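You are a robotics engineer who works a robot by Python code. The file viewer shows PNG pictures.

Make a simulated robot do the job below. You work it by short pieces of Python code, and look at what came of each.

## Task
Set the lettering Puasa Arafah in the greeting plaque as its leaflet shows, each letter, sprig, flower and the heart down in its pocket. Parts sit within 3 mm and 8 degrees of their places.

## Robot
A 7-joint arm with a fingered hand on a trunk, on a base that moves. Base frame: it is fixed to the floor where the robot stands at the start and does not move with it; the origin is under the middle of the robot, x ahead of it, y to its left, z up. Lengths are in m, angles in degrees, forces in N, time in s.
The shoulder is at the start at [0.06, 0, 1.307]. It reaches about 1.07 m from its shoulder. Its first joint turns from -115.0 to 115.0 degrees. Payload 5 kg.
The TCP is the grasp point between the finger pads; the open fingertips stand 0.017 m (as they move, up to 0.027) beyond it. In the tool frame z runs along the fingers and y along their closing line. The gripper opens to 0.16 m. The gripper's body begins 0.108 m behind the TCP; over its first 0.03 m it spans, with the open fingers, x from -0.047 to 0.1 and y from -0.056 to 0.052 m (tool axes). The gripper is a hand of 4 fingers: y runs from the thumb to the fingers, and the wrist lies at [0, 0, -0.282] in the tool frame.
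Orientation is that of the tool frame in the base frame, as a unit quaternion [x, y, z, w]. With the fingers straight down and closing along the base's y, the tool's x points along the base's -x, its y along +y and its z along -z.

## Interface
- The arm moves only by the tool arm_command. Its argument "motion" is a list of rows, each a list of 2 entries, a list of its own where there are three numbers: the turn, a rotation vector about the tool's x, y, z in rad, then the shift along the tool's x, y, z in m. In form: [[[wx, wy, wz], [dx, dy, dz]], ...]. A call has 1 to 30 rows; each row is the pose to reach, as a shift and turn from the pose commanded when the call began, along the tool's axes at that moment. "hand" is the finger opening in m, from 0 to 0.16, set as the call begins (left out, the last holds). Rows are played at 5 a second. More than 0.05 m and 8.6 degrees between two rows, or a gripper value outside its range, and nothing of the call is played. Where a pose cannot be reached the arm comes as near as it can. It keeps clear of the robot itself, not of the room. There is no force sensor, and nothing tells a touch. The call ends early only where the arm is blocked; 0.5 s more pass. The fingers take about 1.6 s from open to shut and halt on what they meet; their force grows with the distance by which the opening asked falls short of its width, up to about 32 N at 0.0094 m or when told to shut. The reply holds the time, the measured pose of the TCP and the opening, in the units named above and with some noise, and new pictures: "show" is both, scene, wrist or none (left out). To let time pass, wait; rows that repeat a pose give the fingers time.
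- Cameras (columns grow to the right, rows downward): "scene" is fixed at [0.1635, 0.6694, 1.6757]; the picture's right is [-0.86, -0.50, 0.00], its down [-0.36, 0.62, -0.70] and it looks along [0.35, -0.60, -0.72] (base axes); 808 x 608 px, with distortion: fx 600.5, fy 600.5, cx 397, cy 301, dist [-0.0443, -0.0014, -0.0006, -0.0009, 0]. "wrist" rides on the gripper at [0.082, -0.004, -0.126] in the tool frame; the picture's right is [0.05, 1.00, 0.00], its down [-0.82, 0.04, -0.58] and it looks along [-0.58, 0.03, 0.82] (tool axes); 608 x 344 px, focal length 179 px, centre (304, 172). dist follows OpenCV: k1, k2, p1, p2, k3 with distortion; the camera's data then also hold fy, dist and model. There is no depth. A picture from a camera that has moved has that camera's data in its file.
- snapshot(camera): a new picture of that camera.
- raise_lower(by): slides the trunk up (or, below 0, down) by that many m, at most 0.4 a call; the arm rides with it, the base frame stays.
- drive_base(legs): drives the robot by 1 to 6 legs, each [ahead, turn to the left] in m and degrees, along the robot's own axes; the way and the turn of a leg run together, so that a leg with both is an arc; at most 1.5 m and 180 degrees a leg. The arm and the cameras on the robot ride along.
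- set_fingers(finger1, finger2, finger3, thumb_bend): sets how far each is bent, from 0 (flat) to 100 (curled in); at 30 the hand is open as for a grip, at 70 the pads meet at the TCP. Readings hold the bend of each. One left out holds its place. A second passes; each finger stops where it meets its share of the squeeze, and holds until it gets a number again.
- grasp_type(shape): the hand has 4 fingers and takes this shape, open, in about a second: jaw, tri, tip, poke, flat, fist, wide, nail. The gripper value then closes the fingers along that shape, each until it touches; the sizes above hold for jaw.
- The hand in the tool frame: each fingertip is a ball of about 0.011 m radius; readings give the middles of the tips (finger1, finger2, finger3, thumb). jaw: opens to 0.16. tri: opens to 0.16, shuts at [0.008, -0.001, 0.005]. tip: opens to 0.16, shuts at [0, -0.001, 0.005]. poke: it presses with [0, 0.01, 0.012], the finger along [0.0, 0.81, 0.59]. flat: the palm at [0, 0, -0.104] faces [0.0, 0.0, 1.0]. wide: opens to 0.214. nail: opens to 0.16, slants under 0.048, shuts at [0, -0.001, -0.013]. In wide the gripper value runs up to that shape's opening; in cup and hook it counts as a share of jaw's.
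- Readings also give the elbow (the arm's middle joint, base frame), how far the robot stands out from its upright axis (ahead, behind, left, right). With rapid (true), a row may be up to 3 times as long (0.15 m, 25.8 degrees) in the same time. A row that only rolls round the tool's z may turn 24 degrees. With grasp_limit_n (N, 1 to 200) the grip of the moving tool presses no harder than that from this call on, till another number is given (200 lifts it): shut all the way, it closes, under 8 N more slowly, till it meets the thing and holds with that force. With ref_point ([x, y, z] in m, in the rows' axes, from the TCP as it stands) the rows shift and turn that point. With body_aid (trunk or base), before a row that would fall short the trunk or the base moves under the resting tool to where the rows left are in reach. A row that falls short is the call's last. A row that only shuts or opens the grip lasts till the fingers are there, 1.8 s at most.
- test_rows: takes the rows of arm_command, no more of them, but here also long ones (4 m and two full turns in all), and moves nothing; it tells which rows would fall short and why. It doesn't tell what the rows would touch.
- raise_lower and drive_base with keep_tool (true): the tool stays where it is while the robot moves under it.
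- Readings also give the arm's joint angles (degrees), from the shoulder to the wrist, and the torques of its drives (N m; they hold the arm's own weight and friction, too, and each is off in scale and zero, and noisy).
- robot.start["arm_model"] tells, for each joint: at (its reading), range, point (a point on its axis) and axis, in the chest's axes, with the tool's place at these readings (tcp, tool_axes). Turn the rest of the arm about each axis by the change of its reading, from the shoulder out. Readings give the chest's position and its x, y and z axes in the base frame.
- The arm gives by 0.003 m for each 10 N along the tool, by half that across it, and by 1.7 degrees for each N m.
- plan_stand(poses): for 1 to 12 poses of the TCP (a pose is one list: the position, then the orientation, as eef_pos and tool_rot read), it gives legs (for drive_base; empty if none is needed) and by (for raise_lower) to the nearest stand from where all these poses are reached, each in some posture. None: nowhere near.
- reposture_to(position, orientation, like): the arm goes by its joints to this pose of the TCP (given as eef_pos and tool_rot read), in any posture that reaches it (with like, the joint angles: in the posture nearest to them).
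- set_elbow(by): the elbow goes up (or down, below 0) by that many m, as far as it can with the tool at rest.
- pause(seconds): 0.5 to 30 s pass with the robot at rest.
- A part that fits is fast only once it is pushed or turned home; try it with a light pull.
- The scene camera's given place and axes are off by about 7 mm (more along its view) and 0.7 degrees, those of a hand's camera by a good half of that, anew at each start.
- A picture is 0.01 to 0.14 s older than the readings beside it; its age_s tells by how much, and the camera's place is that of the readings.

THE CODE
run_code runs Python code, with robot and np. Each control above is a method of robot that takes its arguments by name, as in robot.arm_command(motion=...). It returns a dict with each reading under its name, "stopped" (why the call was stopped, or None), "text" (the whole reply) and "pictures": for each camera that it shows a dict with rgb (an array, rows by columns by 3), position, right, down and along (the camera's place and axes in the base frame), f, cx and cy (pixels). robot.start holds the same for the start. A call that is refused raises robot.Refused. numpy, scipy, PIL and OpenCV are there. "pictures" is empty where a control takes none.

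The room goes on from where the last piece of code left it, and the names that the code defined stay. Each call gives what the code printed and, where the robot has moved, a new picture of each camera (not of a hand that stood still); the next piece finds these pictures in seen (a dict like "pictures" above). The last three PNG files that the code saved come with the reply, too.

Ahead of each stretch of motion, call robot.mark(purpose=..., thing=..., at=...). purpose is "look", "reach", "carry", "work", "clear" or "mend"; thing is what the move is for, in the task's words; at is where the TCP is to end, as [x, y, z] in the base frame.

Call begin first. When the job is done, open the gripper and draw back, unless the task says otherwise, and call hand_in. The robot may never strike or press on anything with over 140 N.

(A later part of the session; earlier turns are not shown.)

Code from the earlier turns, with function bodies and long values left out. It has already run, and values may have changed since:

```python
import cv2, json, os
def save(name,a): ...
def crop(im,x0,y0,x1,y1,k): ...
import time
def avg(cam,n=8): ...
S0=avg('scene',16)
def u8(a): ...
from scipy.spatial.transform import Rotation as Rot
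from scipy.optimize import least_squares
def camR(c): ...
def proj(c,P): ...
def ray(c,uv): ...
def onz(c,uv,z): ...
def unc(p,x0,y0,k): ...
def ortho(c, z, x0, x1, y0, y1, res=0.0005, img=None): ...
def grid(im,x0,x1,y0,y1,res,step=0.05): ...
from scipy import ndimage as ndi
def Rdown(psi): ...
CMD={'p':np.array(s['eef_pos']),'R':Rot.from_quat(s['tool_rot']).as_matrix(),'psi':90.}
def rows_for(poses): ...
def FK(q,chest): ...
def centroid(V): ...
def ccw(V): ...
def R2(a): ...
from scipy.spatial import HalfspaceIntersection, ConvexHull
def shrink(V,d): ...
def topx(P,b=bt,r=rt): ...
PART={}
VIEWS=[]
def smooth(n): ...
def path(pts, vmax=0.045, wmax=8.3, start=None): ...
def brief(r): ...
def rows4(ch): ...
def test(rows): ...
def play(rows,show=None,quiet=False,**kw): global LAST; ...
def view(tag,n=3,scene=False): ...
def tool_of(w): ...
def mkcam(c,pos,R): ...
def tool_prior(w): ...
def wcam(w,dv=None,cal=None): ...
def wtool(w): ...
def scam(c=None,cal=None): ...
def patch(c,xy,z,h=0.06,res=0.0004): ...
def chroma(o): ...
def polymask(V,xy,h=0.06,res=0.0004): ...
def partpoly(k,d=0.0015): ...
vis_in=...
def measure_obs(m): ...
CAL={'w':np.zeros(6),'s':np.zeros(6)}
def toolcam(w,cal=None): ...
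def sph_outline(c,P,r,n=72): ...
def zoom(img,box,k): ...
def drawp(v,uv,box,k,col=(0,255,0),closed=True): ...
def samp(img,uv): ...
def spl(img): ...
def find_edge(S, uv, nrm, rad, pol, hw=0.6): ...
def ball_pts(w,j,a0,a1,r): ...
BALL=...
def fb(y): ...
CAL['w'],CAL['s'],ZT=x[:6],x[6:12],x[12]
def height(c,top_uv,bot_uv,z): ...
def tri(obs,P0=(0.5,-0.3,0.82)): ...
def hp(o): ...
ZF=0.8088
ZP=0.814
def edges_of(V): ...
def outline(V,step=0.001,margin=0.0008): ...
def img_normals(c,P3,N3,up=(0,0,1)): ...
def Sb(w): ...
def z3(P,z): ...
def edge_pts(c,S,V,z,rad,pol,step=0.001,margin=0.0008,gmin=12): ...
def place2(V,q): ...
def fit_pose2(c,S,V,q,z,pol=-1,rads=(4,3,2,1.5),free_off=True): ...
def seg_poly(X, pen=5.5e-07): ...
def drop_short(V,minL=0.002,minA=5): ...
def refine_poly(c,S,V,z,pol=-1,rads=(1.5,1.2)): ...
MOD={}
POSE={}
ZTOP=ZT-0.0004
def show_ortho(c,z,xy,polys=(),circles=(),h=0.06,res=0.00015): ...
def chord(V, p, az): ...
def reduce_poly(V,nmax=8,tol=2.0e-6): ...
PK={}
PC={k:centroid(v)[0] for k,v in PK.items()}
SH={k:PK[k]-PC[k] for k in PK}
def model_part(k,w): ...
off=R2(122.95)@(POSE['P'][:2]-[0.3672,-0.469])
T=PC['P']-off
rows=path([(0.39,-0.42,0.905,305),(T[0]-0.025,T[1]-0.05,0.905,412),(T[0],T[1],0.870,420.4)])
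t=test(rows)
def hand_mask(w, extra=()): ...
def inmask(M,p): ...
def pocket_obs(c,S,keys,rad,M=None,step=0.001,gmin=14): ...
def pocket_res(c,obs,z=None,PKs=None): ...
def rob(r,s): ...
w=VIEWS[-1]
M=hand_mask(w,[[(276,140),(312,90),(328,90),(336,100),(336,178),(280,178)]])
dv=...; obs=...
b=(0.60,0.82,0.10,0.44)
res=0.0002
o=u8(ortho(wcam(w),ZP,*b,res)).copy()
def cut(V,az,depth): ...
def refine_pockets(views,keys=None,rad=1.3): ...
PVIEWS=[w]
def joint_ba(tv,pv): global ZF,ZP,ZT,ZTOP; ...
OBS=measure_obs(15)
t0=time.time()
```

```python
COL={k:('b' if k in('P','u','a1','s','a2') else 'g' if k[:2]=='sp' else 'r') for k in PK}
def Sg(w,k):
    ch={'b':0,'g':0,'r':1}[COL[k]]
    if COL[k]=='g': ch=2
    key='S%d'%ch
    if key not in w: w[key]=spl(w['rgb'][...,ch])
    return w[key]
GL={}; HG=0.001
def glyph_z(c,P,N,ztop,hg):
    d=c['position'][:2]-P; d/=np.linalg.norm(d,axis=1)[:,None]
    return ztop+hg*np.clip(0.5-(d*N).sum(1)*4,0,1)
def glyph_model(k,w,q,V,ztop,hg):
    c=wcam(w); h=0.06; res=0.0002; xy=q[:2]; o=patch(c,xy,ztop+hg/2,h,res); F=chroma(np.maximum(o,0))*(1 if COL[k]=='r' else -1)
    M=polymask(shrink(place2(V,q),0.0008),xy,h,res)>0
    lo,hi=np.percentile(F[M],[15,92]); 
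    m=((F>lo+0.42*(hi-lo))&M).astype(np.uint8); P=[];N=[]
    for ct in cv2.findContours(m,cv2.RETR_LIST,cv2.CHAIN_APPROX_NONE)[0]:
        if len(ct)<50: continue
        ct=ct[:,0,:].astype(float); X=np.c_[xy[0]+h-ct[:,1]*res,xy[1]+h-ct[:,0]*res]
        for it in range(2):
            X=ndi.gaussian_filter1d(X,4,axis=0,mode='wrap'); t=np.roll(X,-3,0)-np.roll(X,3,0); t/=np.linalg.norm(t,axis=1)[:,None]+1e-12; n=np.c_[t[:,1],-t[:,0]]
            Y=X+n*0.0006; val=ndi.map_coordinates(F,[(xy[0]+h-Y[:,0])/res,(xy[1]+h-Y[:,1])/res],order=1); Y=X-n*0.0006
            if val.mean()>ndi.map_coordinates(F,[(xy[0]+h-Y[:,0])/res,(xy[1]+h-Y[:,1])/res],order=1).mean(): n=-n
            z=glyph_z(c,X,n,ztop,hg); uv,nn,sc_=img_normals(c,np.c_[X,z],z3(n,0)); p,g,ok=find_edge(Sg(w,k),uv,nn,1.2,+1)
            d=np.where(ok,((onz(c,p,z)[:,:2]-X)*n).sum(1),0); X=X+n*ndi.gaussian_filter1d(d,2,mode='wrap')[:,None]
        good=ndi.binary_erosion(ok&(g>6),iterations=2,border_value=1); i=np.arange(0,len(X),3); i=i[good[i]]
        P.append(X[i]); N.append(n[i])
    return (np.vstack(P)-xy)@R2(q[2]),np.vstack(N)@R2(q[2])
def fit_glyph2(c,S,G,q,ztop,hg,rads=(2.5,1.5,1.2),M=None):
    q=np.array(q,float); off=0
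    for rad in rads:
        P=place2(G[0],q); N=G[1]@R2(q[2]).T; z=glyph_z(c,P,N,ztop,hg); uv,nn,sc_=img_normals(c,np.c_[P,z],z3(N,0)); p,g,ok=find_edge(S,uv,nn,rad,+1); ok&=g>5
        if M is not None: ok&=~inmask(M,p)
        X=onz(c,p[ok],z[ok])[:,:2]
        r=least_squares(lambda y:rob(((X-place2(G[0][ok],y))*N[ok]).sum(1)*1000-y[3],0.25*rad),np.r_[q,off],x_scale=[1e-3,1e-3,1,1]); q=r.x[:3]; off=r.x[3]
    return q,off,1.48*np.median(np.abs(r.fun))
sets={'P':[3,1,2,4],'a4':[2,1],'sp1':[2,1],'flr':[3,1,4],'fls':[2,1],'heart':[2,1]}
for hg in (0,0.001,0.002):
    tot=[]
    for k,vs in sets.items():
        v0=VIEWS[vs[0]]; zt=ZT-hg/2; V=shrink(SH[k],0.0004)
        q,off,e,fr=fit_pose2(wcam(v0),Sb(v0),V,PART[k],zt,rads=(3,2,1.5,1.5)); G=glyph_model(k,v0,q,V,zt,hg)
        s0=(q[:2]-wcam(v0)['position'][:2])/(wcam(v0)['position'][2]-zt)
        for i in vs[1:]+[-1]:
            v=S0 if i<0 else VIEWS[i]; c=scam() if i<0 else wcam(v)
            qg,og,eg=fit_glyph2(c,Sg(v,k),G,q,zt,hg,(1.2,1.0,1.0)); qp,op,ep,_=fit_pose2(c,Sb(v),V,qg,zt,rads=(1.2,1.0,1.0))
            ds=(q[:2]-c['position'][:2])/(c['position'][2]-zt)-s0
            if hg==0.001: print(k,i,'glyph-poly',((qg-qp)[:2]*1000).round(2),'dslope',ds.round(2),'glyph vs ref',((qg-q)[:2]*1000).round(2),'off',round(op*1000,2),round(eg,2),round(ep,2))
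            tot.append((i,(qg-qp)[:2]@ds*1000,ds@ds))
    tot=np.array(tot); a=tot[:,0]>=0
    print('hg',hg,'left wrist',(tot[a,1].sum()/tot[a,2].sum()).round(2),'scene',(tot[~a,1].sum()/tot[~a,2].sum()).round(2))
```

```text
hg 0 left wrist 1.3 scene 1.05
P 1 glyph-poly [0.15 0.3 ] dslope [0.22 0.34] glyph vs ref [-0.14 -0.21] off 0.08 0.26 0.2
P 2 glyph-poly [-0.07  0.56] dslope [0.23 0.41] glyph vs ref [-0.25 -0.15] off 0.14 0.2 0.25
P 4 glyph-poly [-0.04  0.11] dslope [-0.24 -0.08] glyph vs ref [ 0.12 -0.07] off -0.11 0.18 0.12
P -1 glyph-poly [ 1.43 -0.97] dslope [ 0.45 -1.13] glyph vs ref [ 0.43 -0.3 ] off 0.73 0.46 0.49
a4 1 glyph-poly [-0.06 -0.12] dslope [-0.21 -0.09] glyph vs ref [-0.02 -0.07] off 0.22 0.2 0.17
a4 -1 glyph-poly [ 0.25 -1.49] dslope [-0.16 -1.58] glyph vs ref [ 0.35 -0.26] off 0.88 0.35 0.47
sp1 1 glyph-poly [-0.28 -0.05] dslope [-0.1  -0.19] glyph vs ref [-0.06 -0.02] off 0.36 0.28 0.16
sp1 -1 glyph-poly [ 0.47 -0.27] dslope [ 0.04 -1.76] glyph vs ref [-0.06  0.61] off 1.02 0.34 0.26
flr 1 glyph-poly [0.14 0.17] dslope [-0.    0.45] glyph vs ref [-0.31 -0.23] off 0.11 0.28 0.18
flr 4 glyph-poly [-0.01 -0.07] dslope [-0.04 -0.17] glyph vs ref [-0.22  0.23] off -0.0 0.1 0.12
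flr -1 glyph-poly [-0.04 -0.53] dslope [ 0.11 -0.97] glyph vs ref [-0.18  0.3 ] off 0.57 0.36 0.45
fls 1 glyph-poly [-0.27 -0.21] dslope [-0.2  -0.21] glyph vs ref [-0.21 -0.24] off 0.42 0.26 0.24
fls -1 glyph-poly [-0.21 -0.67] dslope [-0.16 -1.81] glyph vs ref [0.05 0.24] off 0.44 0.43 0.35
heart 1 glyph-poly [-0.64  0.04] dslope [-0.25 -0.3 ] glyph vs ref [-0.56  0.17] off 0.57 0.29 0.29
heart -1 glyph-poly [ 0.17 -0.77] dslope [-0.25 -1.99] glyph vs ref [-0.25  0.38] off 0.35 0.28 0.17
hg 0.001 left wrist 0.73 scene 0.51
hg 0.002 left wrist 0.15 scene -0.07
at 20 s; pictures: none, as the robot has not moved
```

```python
HG=0.002; ZTOP=ZT-0.001; TH=0.012
W=model_part('P',VIEWS[3]); GL['P']=glyph_model('P',VIEWS[3],POSE['P'],MOD['P'],ZTOP,HG)
def Rp(y): return Rot.from_rotvec(np.radians([y[4],y[5],0])).as_matrix()@Rot.from_euler('z',y[3],degrees=True).as_matrix()
def fit6(c,w,k,y0,sig,rads=(3,2,1.3,1.3),poly=0.0,verbose=False):
    # y: x,y,z of the white top's origin, yaw, tilt about x, tilt about y (world); sig: prior widths
    y=np.array(y0,float); P,N=GL[k]; S=Sg(w,k); off=0; o2=0
    for rad in rads:
        R=Rp(y); Pw=z3(P,0)@R.T+y[:3]; Nw=z3(N,0)@R.T; hz=glyph_z(c,Pw[:,:2],Nw[:,:2],0,HG); L=np.c_[P,hz]
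        uv,nn,sc_=img_normals(c,L@R.T+y[:3],Nw,R[:,2]); p,g,ok=find_edge(S,uv,nn,rad,+1); ok&=g>max(3,0.25*np.median(g))
        Lk,pk,nk=L[ok],p[ok],nn[ok]
        def rf(u):
            return np.r_[rob(((proj(c,Lk@Rp(u).T+u[:3])-pk)*nk).sum(1)+u[6],0.25*rad)/0.35,(u[:6]-y0)/sig,u[6]/0.3]
        so=least_squares(rf,np.r_[y,off],x_scale=[1e-3]*3+[1]*4); y=so.x[:6]; off=so.x[6]
    sd=np.sqrt(np.diag(np.linalg.inv(so.jac.T@so.jac)))
    return y,sd[:6],1.48*np.median(np.abs(so.fun[:-7]))*0.35,ok.mean()
def to_tool(w,y):
    p,R=wtool(w); return R.T@(y[:3]-p),R.T@Rp(y)
def from_tool(w,T):
    p,R=wtool(w); Rw=R@T[1]; yaw=np.degrees(np.arctan2(Rw[1,0]-Rw[0,1],Rw[0,0]+Rw[1,1]))
    tl=np.degrees(Rot.from_matrix(Rw@Rot.from_euler('z',-yaw,degrees=True).as_matrix()).as_rotvec())
    return np.r_[p+R@T[0],yaw,tl[:2]]
def fmtT(T):
    Rl=np.diag([1,-1,-1.])@T[1]; yaw=np.degrees(np.arctan2(Rl[1,0]-Rl[0,1],Rl[0,0]+Rl[1,1]))
    return 'in tool mm %s yaw %.2f tilt(x,y) %s'%((T[0]*1000).round(2),yaw,np.degrees(T[1][:2,2]).round(2))
byt={v['tag']:v for v in VIEWS}
v=byt['P_down']; y,sd,e,fr=fit6(wcam(v),v,'P',np.r_[POSE['P'][:2],ZTOP,POSE['P'][2],0,0],np.array([.01,.01,1e-5,10,.01,.01]))
T0=to_tool(v,y); print('down',y.round(4),fmtT(T0),round(e,2))
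for sig in (np.array([.01,.01,.01,10,10,10]),np.array([.01,.01,.0004,10,1.5,1.5])):
  for tag in('P_down','P_shut','P_lift','P_over'):
    v=byt[tag]; c=wcam(v); y,sd,e,fr=fit6(c,v,'P',from_tool(v,T0),sig)
    print(tag,fmtT(to_tool(v,y)),'sd',(sd*[1e3,1e3,1e3,1,1,1]).round(2),round(e,2),round(fr,2))
def draw_held(v,k,y,box=(240,70,370,200),kz=7):
    c=wcam(v); o=zoom(v['rgb'],box,kz); R=Rp(y)
    drawp(o,proj(c,z3(MOD[k],0)@R.T+y[:3]),box,kz,(255,0,0)); drawp(o,proj(c,z3(MOD[k],-TH)@R.T+y[:3]),box,kz,(255,255,0))
    for q in proj(c,z3(GL[k][0],HG)@R.T+y[:3]): cv2.circle(o,tuple(int(round(t)) for t in (q-box[:2]+0.5)*kz-0.5),1,(0,255,0),-1)
    return o
save('a.png',draw_held(v,'P',y)); print(y.round(4),PC['P'])
```

```text
P pose [   0.3749   -0.467  -123.1141] vs scene mm [ 0.2 -1.3] clearance 0.27 res 0.14 0.11 n 8
  normals [ -24.    9.   67.  120. -170. -151. -124.  -80.] len [19.6 20.2 51.   7.8  9.  45.5 13.2 14.5]
down [   0.3751   -0.4671    0.8212 -122.8785    0.0001   -0.0003] in tool mm [7.58 1.28 5.43] yaw -150.58 tilt(x,y) [-0.05  0.12] 0.23
P_down in tool mm [6.76 1.35 7.04] yaw -150.84 tilt(x,y) [ 1.26 -0.04] sd [0.2  0.14 0.51 0.14 0.44 0.57] 0.22 0.96
P_shut in tool mm [7.39 1.98 6.75] yaw -150.53 tilt(x,y) [0.62 0.16] sd [0.21 0.15 0.55 0.14 0.45 0.61] 0.2 0.95
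P_lift in tool mm [6.35 2.24 8.18] yaw -150.99 tilt(x,y) [ 4.31 -0.34] sd [0.22 0.17 0.59 0.16 0.63 0.76] 0.23 0.88
P_over in tool mm [5.87 2.35 8.86] yaw -151.34 tilt(x,y) [ 6.24 -0.44] sd [0.27 0.11 0.6  0.17 0.66 0.84] 0.29 0.88
P_down in tool mm [7.29 1.28 5.91] yaw -150.60 tilt(x,y) [0.03 0.01] sd [0.13 0.09 0.31 0.11 0.36 0.39] 0.23 0.96
P_shut in tool mm [7.85 1.91 5.76] yaw -150.35 tilt(x,y) [-0.4   0.13] sd [0.13 0.09 0.32 0.11 0.37 0.4 ] 0.22 0.95
P_lift in tool mm [7.37 2.04 5.9 ] yaw -150.61 tilt(x,y) [1.39 0.19] sd [0.13 0.1  0.33 0.12 0.47 0.46] 0.26 0.89
P_over in tool mm [7.38 2.09 5.63] yaw -150.76 tilt(x,y) [2.14 0.28] sd [0.16 0.08 0.33 0.13 0.51 0.47] 0.32 0.9
[ 0.7643  0.3219  0.8639 -0.4032 -1.516  -1.8921] [0.76214035 0.32503218]
at 20 s; pictures: a.png
```

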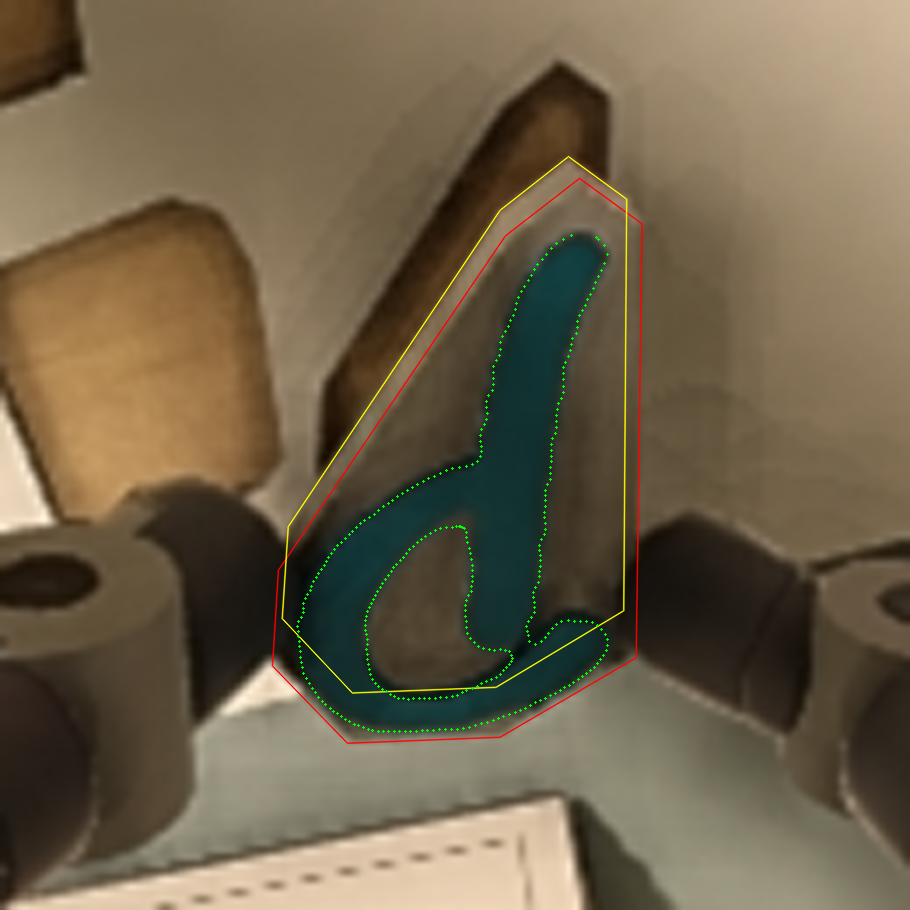

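```python
def Sg(w,k):
    key='Sc'+COL[k]
    if key not in w:
        R_,G_,B_=[w['rgb'][...,i]+4 for i in range(3)]
        if COL[k]=='b': F=R_/(G_+R_)*400
        elif COL[k]=='r': F=G_/(G_+R_)*400
        else: F=(R_+B_)/(2*G_+R_+B_)*600
        w[key]=spl(F)
    return w[key]
GL['P']=glyph_model('P',VIEWS[3],POSE['P'],MOD['P'],ZTOP,HG)
def fit_held(w,k,T0,sz=0.0003,sty=4.,stx=1.,rads=(3,2,1.3,1.3),sxy=0.005,syaw=10):
    # in the tool frame; priors: the pinch line keeps its height on the part
    c=toolcam(w); P,N=GL[k]; S=Sg(w,k); u=np.zeros(7); piv=np.array([0,0,T0[0][2]])
    def TT(u):
        D=Rot.from_rotvec(np.radians(u[3:6])).as_matrix(); return piv+D@(T0[0]-piv)+u[:3],D@T0[1]
    for rad in rads:
        t,R=TT(u); Pw=z3(P,0)@R.T+t; Nw=z3(N,0)@R.T; hz=glyph_z(c,Pw[:,:2],Nw[:,:2],0,HG); L=np.c_[P,hz]
        uv,nn,sc_=img_normals(c,L@R.T+t,Nw,R[:,2]); p,g,ok=find_edge(S,uv,nn,rad,+1); ok&=g>max(3,0.35*np.median(g))
        Lk,pk,nk=L[ok],p[ok],nn[ok]
        def rf(u):
            t,R=TT(u)
            return np.r_[rob(((proj(c,Lk@R.T+t)-pk)*nk).sum(1)+u[6],0.25*rad)/0.4,u/[sxy,sxy,sz,stx,sty,syaw,0.3]]
        so=least_squares(rf,u,x_scale=[1e-3]*3+[1]*4); u=so.x
    sd=np.sqrt(np.diag(np.linalg.inv(so.jac.T@so.jac)))
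    return TT(u),'d mm %s deg %s sd %s res %.2f ok %.2f'%((u[:3]*1000).round(2),u[3:6].round(2),(sd[:6]*[1e3,1e3,1e3,1,1,1]).round(2),1.48*np.median(np.abs(so.fun[:-7]))*0.4,ok.mean())
v=byt['P_down']; y,sd,e,fr=fit6(wcam(v),v,'P',np.r_[POSE['P'][:2],ZTOP,POSE['P'][2],0,0],np.array([.01,.01,1e-5,10,.01,.01]))
T0=to_tool(v,y); print('down',y.round(4),fmtT(T0),round(e,2))
for kw in (dict(sz=0.01,stx=10,sty=10),dict()):
  for tag in('P_down','P_shut','P_lift','P_over'):
    T1,txt=fit_held(byt[tag],'P',T0,**kw); print(tag,fmtT(T1),txt)
v=byt['P_over']; y=from_tool(v,T1); print(y.round(4),PC['P'])
sv=v['scene']; box=(170,350,230,420); o=zoom(sv['rgb'],box,14); R=Rp(y); c=scam(sv)
drawp(o,proj(c,z3(MOD['P'],0)@R.T+y[:3]),box,14,(255,0,0)); drawp(o,proj(c,z3(MOD['P'],-TH)@R.T+y[:3]),box,14,(255,255,0))
for q in proj(c,z3(GL['P'][0],HG/2)@R.T+y[:3]): cv2.circle(o,tuple(int(round(t)) for t in (q-box[:2]+0.5)*14-0.5),1,(0,255,0),-1)
save('a.png',o)
```

```text
down [   0.3751   -0.467     0.8212 -123.041    -0.0005   -0.0001] in tool mm [7.65 1.22 5.43] yaw -150.74 tilt(x,y) [-0.05  0.12] 0.21
P_down in tool mm [6.88 1.29 6.94] yaw -151.04 tilt(x,y) [ 1.47 -0.82] d mm [-0.76  0.03  1.32] deg [-0.94 -1.52  0.29] sd [0.3  0.04 0.54 0.46 0.73 0.16] res 0.21 ok 0.99
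P_shut in tool mm [8.36 1.85 5.15] yaw -150.51 tilt(x,y) [-0.11 -0.25] d mm [ 0.7   0.67 -0.27] deg [-0.37  0.06 -0.23] sd [0.31 0.04 0.56 0.46 0.71 0.17] res 0.22 ok 0.99
P_lift in tool mm [6.91 2.1  7.23] yaw -151.05 tilt(x,y) [ 2.66 -0.52] d mm [-0.72  0.83  1.45] deg [-0.65 -2.71  0.3 ] sd [0.34 0.05 0.61 0.55 0.87 0.18] res 0.25 ok 0.96
P_over in tool mm [8.25 2.07 4.57] yaw -150.56 tilt(x,y) [1.23 0.18] d mm [ 0.6   0.87 -1.04] deg [ 0.06 -1.28 -0.19] sd [0.32 0.05 0.58 0.45 0.78 0.17] res 0.23 ok 0.94
P_down in tool mm [7.54 1.24 5.66] yaw -150.79 tilt(x,y) [ 0.31 -0.54] d mm [-0.11  0.01  0.19] deg [-0.66 -0.35  0.04] sd [0.15 0.03 0.26 0.39 0.46 0.12] res 0.20 ok 0.99
P_shut in tool mm [8.23 1.87 5.42] yaw -150.56 tilt(x,y) [ 0.15 -0.17] d mm [ 0.58  0.67 -0.04] deg [-0.29 -0.2  -0.18] sd [0.15 0.04 0.26 0.42 0.47 0.13] res 0.23 ok 0.99
P_lift in tool mm [7.68 2.01 5.71] yaw -150.79 tilt(x,y) [ 1.22 -0.15] d mm [0.04 0.78 0.11] deg [-0.27 -1.27  0.04] sd [0.16 0.04 0.27 0.46 0.5  0.13] res 0.25 ok 0.97
P_over in tool mm [7.71 2.13 5.62] yaw -150.73 tilt(x,y) [2.21 0.09] d mm [ 0.07  0.91 -0.11] deg [-0.03 -2.26 -0.01] sd [0.16 0.04 0.27 0.42 0.52 0.13] res 0.23 ok 0.94
[ 0.7641  0.3221  0.8639 -0.3705 -1.3842 -2.0481] [0.76214035 0.32503218]
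at 20 s; pictures: a.png
```

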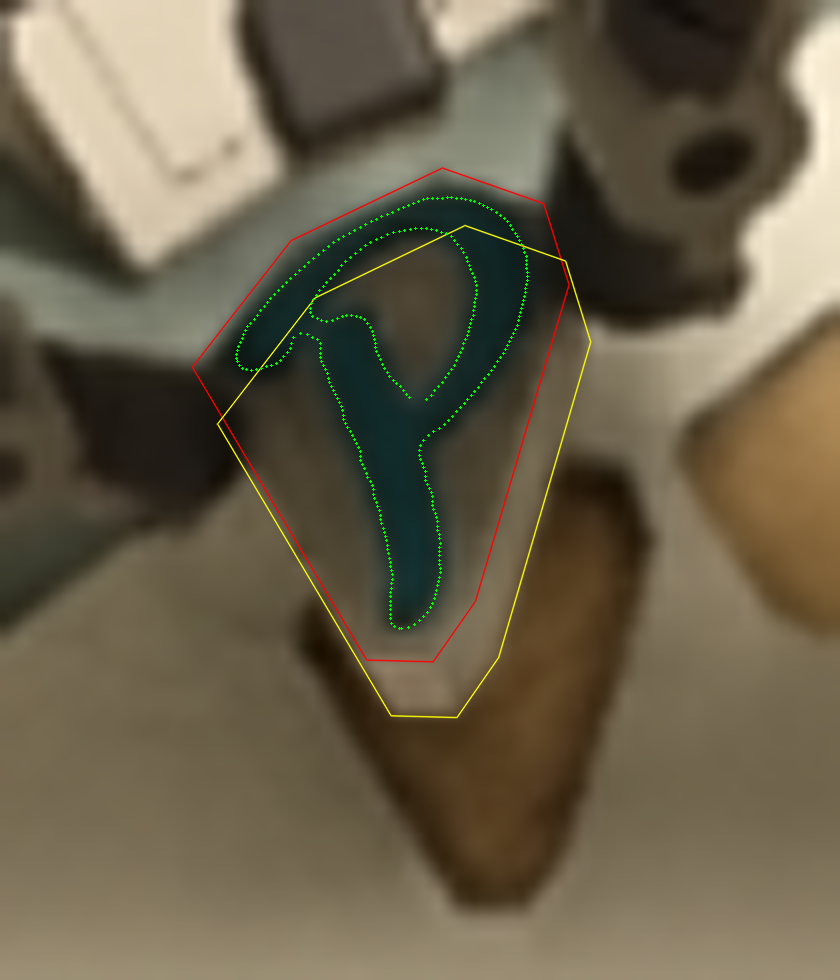

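```python
PLACED={}; HELD={'k':'P','T0':T0}
def prism_px(c,V3a,V3b):
    uv=np.vstack([proj(c,V3a),proj(c,V3b)]); return uv[ConvexHull(uv).vertices]
def full_mask(w,T=None,k=None):
    M=np.zeros((344,608),np.uint8)
    if T is not None:
        cv2.fillPoly(M,[np.round(prism_px(toolcam(w),z3(MOD[k],HG)@T[1].T+T[0],z3(MOD[k],-TH)@T[1].T+T[0])).astype(np.int32)],1)
    c=wcam(w)
    for kk in PLACED:
        if ((np.r_[PC[kk],ZP]-c['position'])@c['along'])>0.05:
            cv2.fillPoly(M,[np.clip(np.round(prism_px(c,z3(PK[kk],ZP),z3(PK[kk],ZP+0.010))),-3000,3000).astype(np.int32)],1)
    return cv2.dilate(M,np.ones((5,5),np.uint8))|hand_mask(w)
def register(w,T=None,k=None):
    w['dv']=np.zeros(6); dv=w['dv']; keys=[q for q in PK if q not in PLACED]
    for rad in (4,2.5,1.5,1.3):
        M=full_mask(w,T,k); obs=pocket_obs(wcam(w),Sb(w),keys,rad,M,gmin=8)
        so=least_squares(lambda y:np.r_[rob(pocket_res(wcam(w,y[:6]),obs)-y[6],0.25*rad)/0.45,y[:6]/np.r_[[0.001]*3,[0.002]*3],y[6]/0.1],np.r_[dv,0],x_scale=[1e-3]*6+[1]); dv=so.x[:6]; w['dv']=dv
    r=pocket_res(wcam(w),obs); w['mask']=M; w['pkeys']=keys
    print('  reg dv',(dv[:3]*1000).round(2),np.degrees(dv[3:]).round(2),'res',(1.48*np.median(np.abs(r-so.x[6]))).round(2),'n',len(r),'tcp-cmd',((wtool(w)[0]-w['cmd'][0])*1000).round(2))
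def estimate(w):
    k=HELD['k']; T,txt=fit_held(w,k,HELD['T0']); print('  held',txt); HELD['T']=T
    register(w,T,k); y=from_tool(w,T); bot=y[:3]+Rp(y)@[0,0,-TH]; low=(z3(MOD[k],-TH)@Rp(y).T+y[:3])[:,2].min()
    p,R=wtool(w); yaw=(y[3]-HELD.get('sym',0)+180)%360-180
    newp=PC[k]+R2(-yaw)@(p[:2]-bot[:2]); d=newp-p[:2]
    print('  part off pocket mm',((bot[:2]-PC[k])*1000).round(2),'yaw',round(yaw,2),'tilt',y[4:].round(1),'bottom over plaque',round((bot[2]-ZP)*1000,2),'lowest',round((low-ZP)*1000,2),'tips over plaque',round((p[2]-0.017-ZP)*1000,2))
    return dict(y=y,d=d,dpsi=-yaw,bot=bot[2]-ZP,low=low-ZP,tips=p[2]-0.017-ZP)
E=estimate(byt['P_over'])
x_,y_=CMD['p'][:2]+E['d']; ps=CMD['psi']+E['dpsi']; z0=CMD['p'][2]; z1=z0-E['low']+0.002
robot.mark(purpose='carry',thing='letter P',at=[x_,y_,0.833])
r=play([[x_,y_,z1+(z0-z1)*a,ps] for a in (0.8,0.5,0.25,0.08,0,0)])
w=view('P_pre',n=5,scene=True); E=estimate(w)
def draw_pocket(o,v,k,box=(240,70,370,200),kz=7): drawp(o,proj(wcam(v),z3(PK[k],ZP)),box,kz,(0,255,255)); return o
save('a.png',np.hstack([zoom(w['rgb']*1.5,(240,70,370,200),7),draw_pocket(draw_held(w,'P',E['y']),w,'P')]))
```

```text
held d mm [ 0.07  0.91 -0.11] deg [-0.03 -2.26 -0.01] sd [0.16 0.04 0.27 0.42 0.52 0.13] res 0.23 ok 0.94
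  reg dv [-0.04 -0.23 -0.23] [-0.1   0.21 -0.19] res 0.22 n 1302 tcp-cmd [ 0.65 -0.21 -0.65]
  part off pocket mm [ 2.45 -3.24] yaw -0.4 tilt [-1.4 -2. ] bottom over plaque 36.27 lowest 34.6 tips over plaque 36.91
t 21.0 stopped None pos [0.7684, 0.3204, 0.8358] err mm [ 1.6  0.5 -1.6] rot err [ 0.05 -0.25  0.13] open 0.0369
   q [-17.3, 82.0, 32.0, 26.8, -59.3, 89.4, -55.7] chest [0.0003, 0.001, 1.1655] base [0.0019, -0.0003, -0.1] 
   tips [[0.031, 0.0984, 0.0033], [0.0, 0.0294, 0.0059], [-0.0298, 0.0993, 0.0027], [0.0007, -0.0326, 0.0042]] bend [23.0, 61.0, 23.0, 60.0]
  held d mm [-0.05  0.86 -0.1 ] deg [ 0.38 -1.82  0.05] sd [0.16 0.04 0.27 0.42 0.51 0.13] res 0.23 ok 0.99
  reg dv [ 0.23 -0.49  0.37] [-0.3   0.11 -0.21] res 0.24 n 957 tcp-cmd [ 1.19 -0.43 -0.53]
  part off pocket mm [ 0.54 -0.38] yaw -0.02 tilt [-1.6 -1.5] bottom over plaque 3.81 lowest 2.27 tips over plaque 4.43
at 21 s; pictures: scene, wrist, a.png
```

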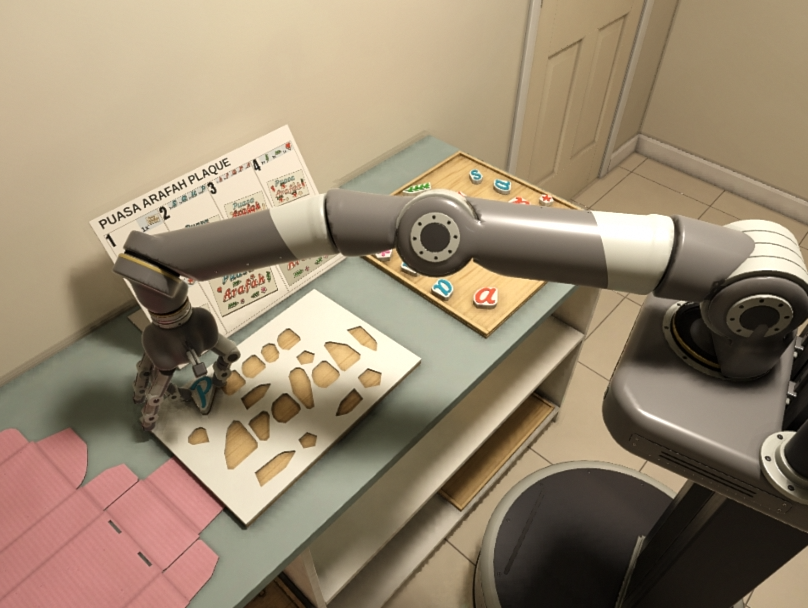

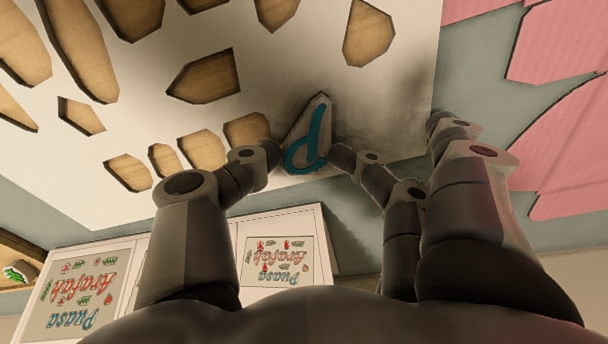

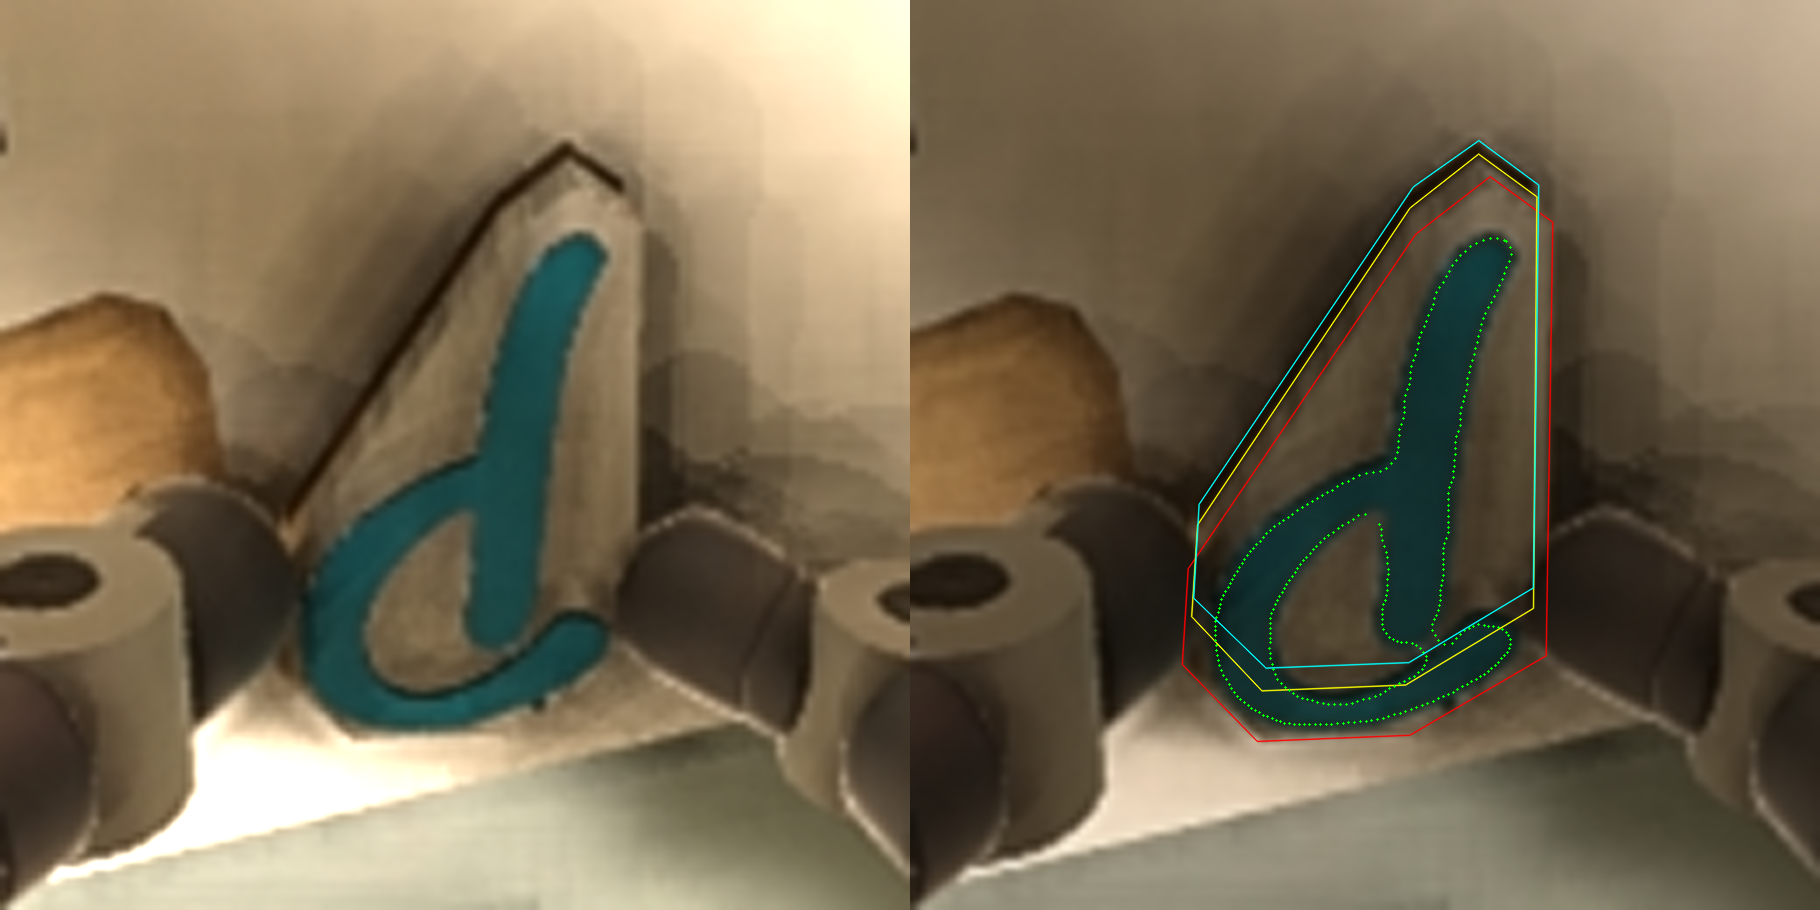

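```python
x_,y_=CMD['p'][:2]+E['d']; ps=CMD['psi']+E['dpsi']; z0=CMD['p'][2]; z1=z0-E['tips']+0.0001
r=play([[x_,y_,z0-0.001,ps],[x_,y_,z0-0.0025,ps],[x_,y_,z1,ps],[x_,y_,z1,ps]])
w=view('P_set',n=5); E=estimate(w)
save('a.png',np.hstack([zoom(w['rgb']*1.5,(240,70,370,200),7),draw_pocket(draw_held(w,'P',E['y']),w,'P')]))
```

```text
t 21.9 stopped None pos [0.7671, 0.3219, 0.8344] err mm [0.9 1.6 1.3] rot err [ 0.05 -0.25  0.11] open 0.0369
   q [-17.1, 82.0, 32.1, 27.3, -59.2, 88.7, -55.2] chest [-0.0002, 0.0008, 1.1656] base [0.0019, -0.0003, -0.1] 
   tips [[0.031, 0.0984, 0.0033], [0.0, 0.0294, 0.0059], [-0.0298, 0.0993, 0.0027], [0.0007, -0.0326, 0.0042]] bend [23.0, 61.0, 23.0, 60.0]
  held d mm [-0.07  0.81 -0.07] deg [ 0.28 -2.04  0.12] sd [0.15 0.04 0.26 0.43 0.51 0.13] res 0.22 ok 0.99
  reg dv [ 0.53 -1.09  0.16] [-0.25 -0.06 -0.21] res 0.24 n 941 tcp-cmd [ 1.23 -0.64  0.87]
  part off pocket mm [ 0.12 -0.22] yaw -0.11 tilt [-1.5 -1.8] bottom over plaque 0.82 lowest -0.85 tips over plaque 1.5
at 22 s; pictures: scene, wrist, a.png
```

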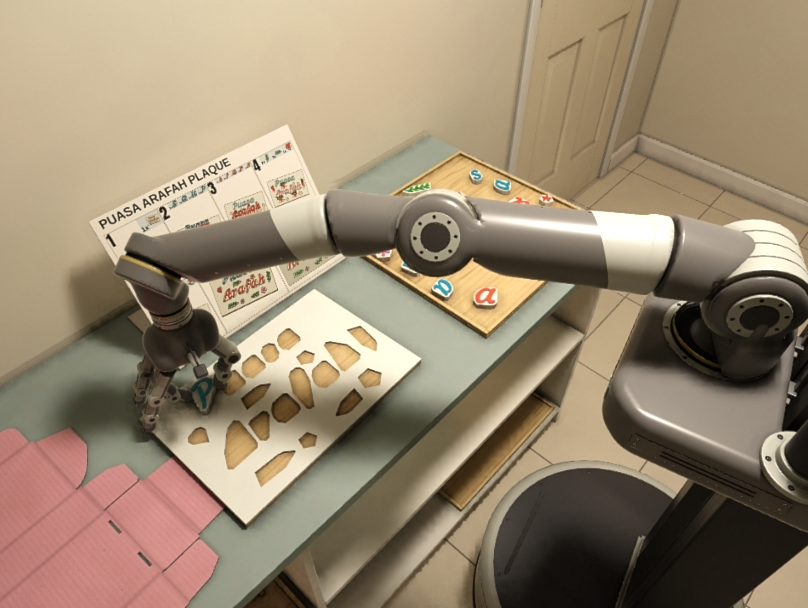

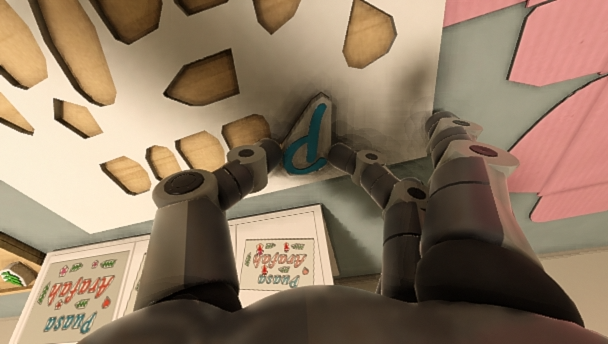

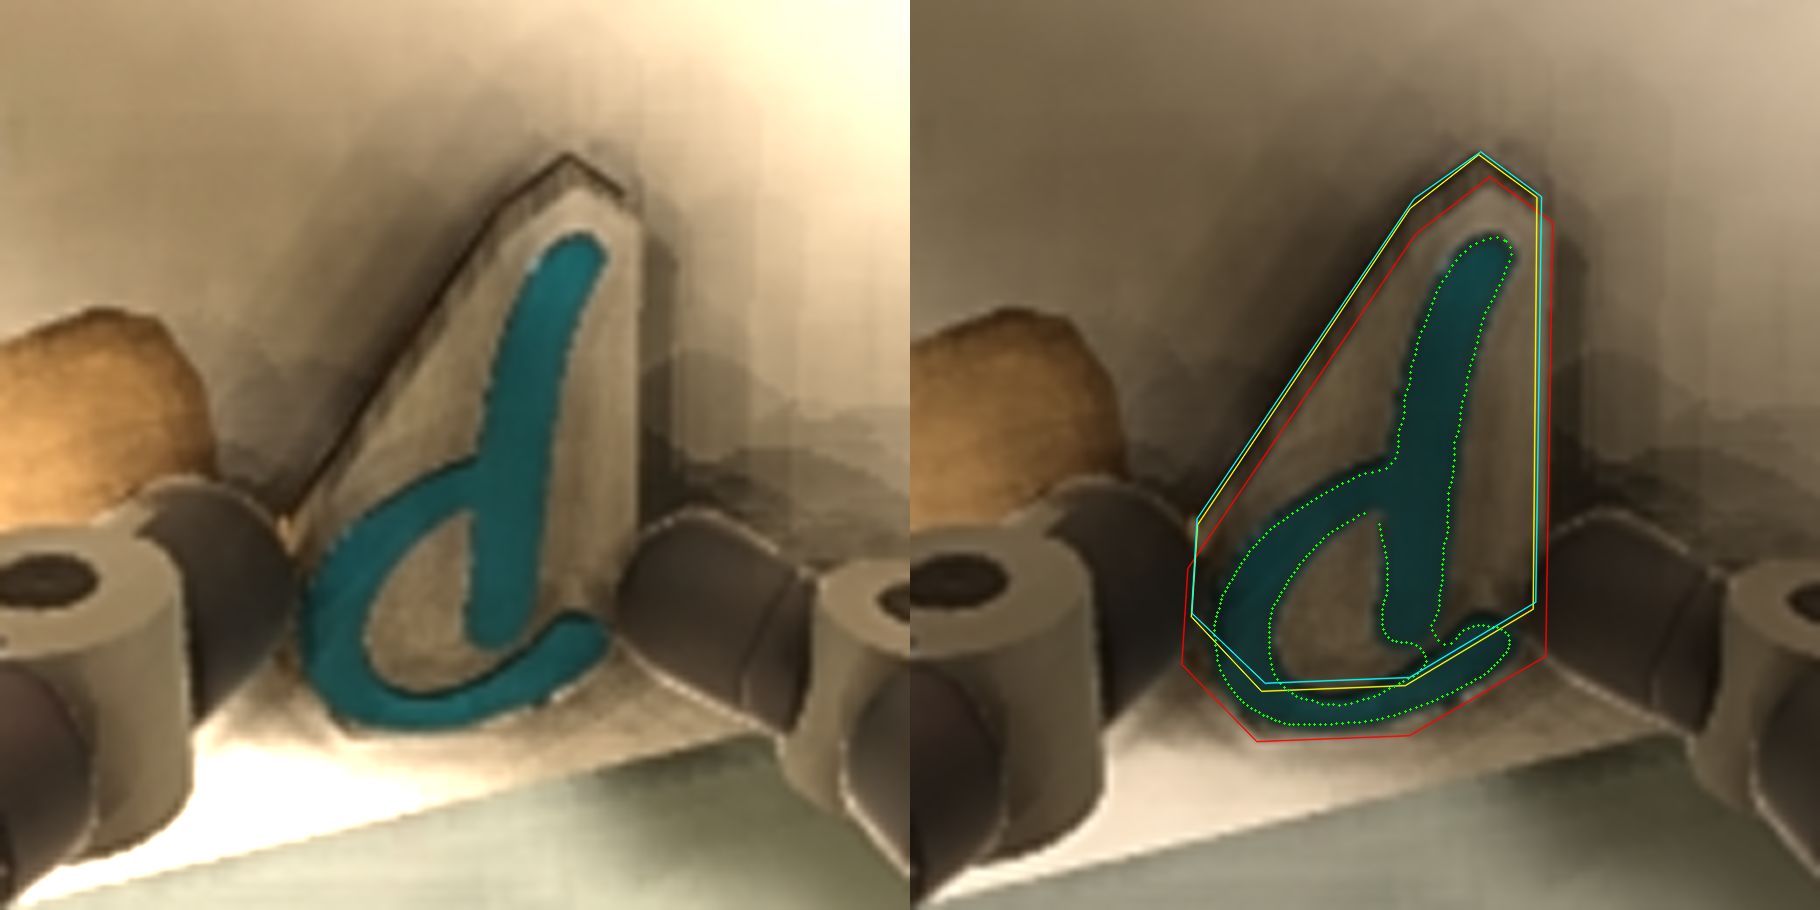

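```python
x_,y_=CMD['p'][:2]+E['d']; ps=CMD['psi']+E['dpsi']; z1=CMD['p'][2]-0.0012
r=play([[x_,y_,z1,ps]])
w=view('P_set2',n=3); E=estimate(w)
def seated(w,k,verbose=True):
    # pose of a released part against its pocket
    PLACED.setdefault(k,None); register(w)
    y0=np.r_[PC[k],ZP+TH-0.004,HELD.get('sym',0) if HELD.get('k')==k else 0,0,0]
    y,sd,e,fr=fit6(wcam(w),w,k,y0,np.array([.002,.002,.003,4,5,5]))
    print('  seated? off mm',((y[:2]-PC[k])*1000).round(2),'top over plaque',round((y[2]-ZP)*1000,2),'yaw',round(y[3],2),'tilt',y[4:].round(1),'sd',(sd*[1e3,1e3,1e3,1,1,1]).round(2),round(e,2),round(fr,2))
    return y
if np.linalg.norm(E['d'])<0.0006:
    robot.mark(purpose='clear',thing='letter P',at=[x_,y_,0.89])
    r=play([[x_,y_,z1,ps]]*2,hand=0.048)
    w=view('P_rel',n=5,scene=True); y=seated(w,'P')
    save('a.png',np.hstack([zoom(w['rgb']*1.5,(240,70,370,200),7),draw_pocket(draw_held(w,'P',y),w,'P')]))
    save('b.png',zoom(w['scene']['rgb']*1.3,(150,350,260,440),10))
```

```text
t 22.3 stopped None pos [0.7673, 0.3222, 0.8341] err mm [1.2 1.7 2.2] rot err [ 0.05 -0.25 -0.  ] open 0.0372
   q [-17.2, 82.2, 32.1, 27.0, -59.1, 88.8, -55.4] chest [-0.0003, 0.0007, 1.1655] base [0.0019, -0.0003, -0.1] 
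   tips [[0.031, 0.0984, 0.0033], [0.0, 0.0294, 0.0059], [-0.0298, 0.0993, 0.0027], [0.0007, -0.0326, 0.0042]] bend [23.0, 61.0, 23.0, 60.0]
  held d mm [-0.17  0.64 -0.02] deg [-0.37 -1.93  0.14] sd [0.16 0.04 0.26 0.43 0.51 0.13] res 0.23 ok 0.99
  reg dv [ 0.67 -1.07  0.5 ] [-0.23 -0.08 -0.2 ] res 0.25 n 938 tcp-cmd [ 1.57 -0.59  1.86]
  part off pocket mm [0.41 0.03] yaw -0.14 tilt [-0.8 -2.1] bottom over plaque 0.59 lowest -0.88 tips over plaque 1.29
t 24.0 stopped None pos [0.7675, 0.3219, 0.834] err mm [1.4 1.4 2.1] rot err [ 0.08 -0.14 -0.  ] open 0.0459
   q [-17.6, 82.9, 31.9, 25.3, -59.3, 90.0, -56.4] chest [-0.0004, 0.0006, 1.1655] base [0.0019, -0.0003, -0.1] 
   tips [[0.031, 0.0984, 0.0033], [0.0001, 0.0333, 0.0058], [-0.0298, 0.0993, 0.0027], [-0.0004, -0.0368, 0.0035]] bend [23.0, 59.0, 23.0, 58.0]
  reg dv [ 1.16 -1.11  0.15] [-0.29  0.03 -0.19] res 0.24 n 939 tcp-cmd [ 1.71 -0.86  1.79]
  seated? off mm [-0.33  0.2 ] top over plaque 7.44 yaw -0.4 tilt [-0.9 -1.5] sd [0.24 0.11 0.56 0.15 0.5  0.61] 0.18 0.99
at 24 s; pictures: scene, wrist, a.png, b.png
```

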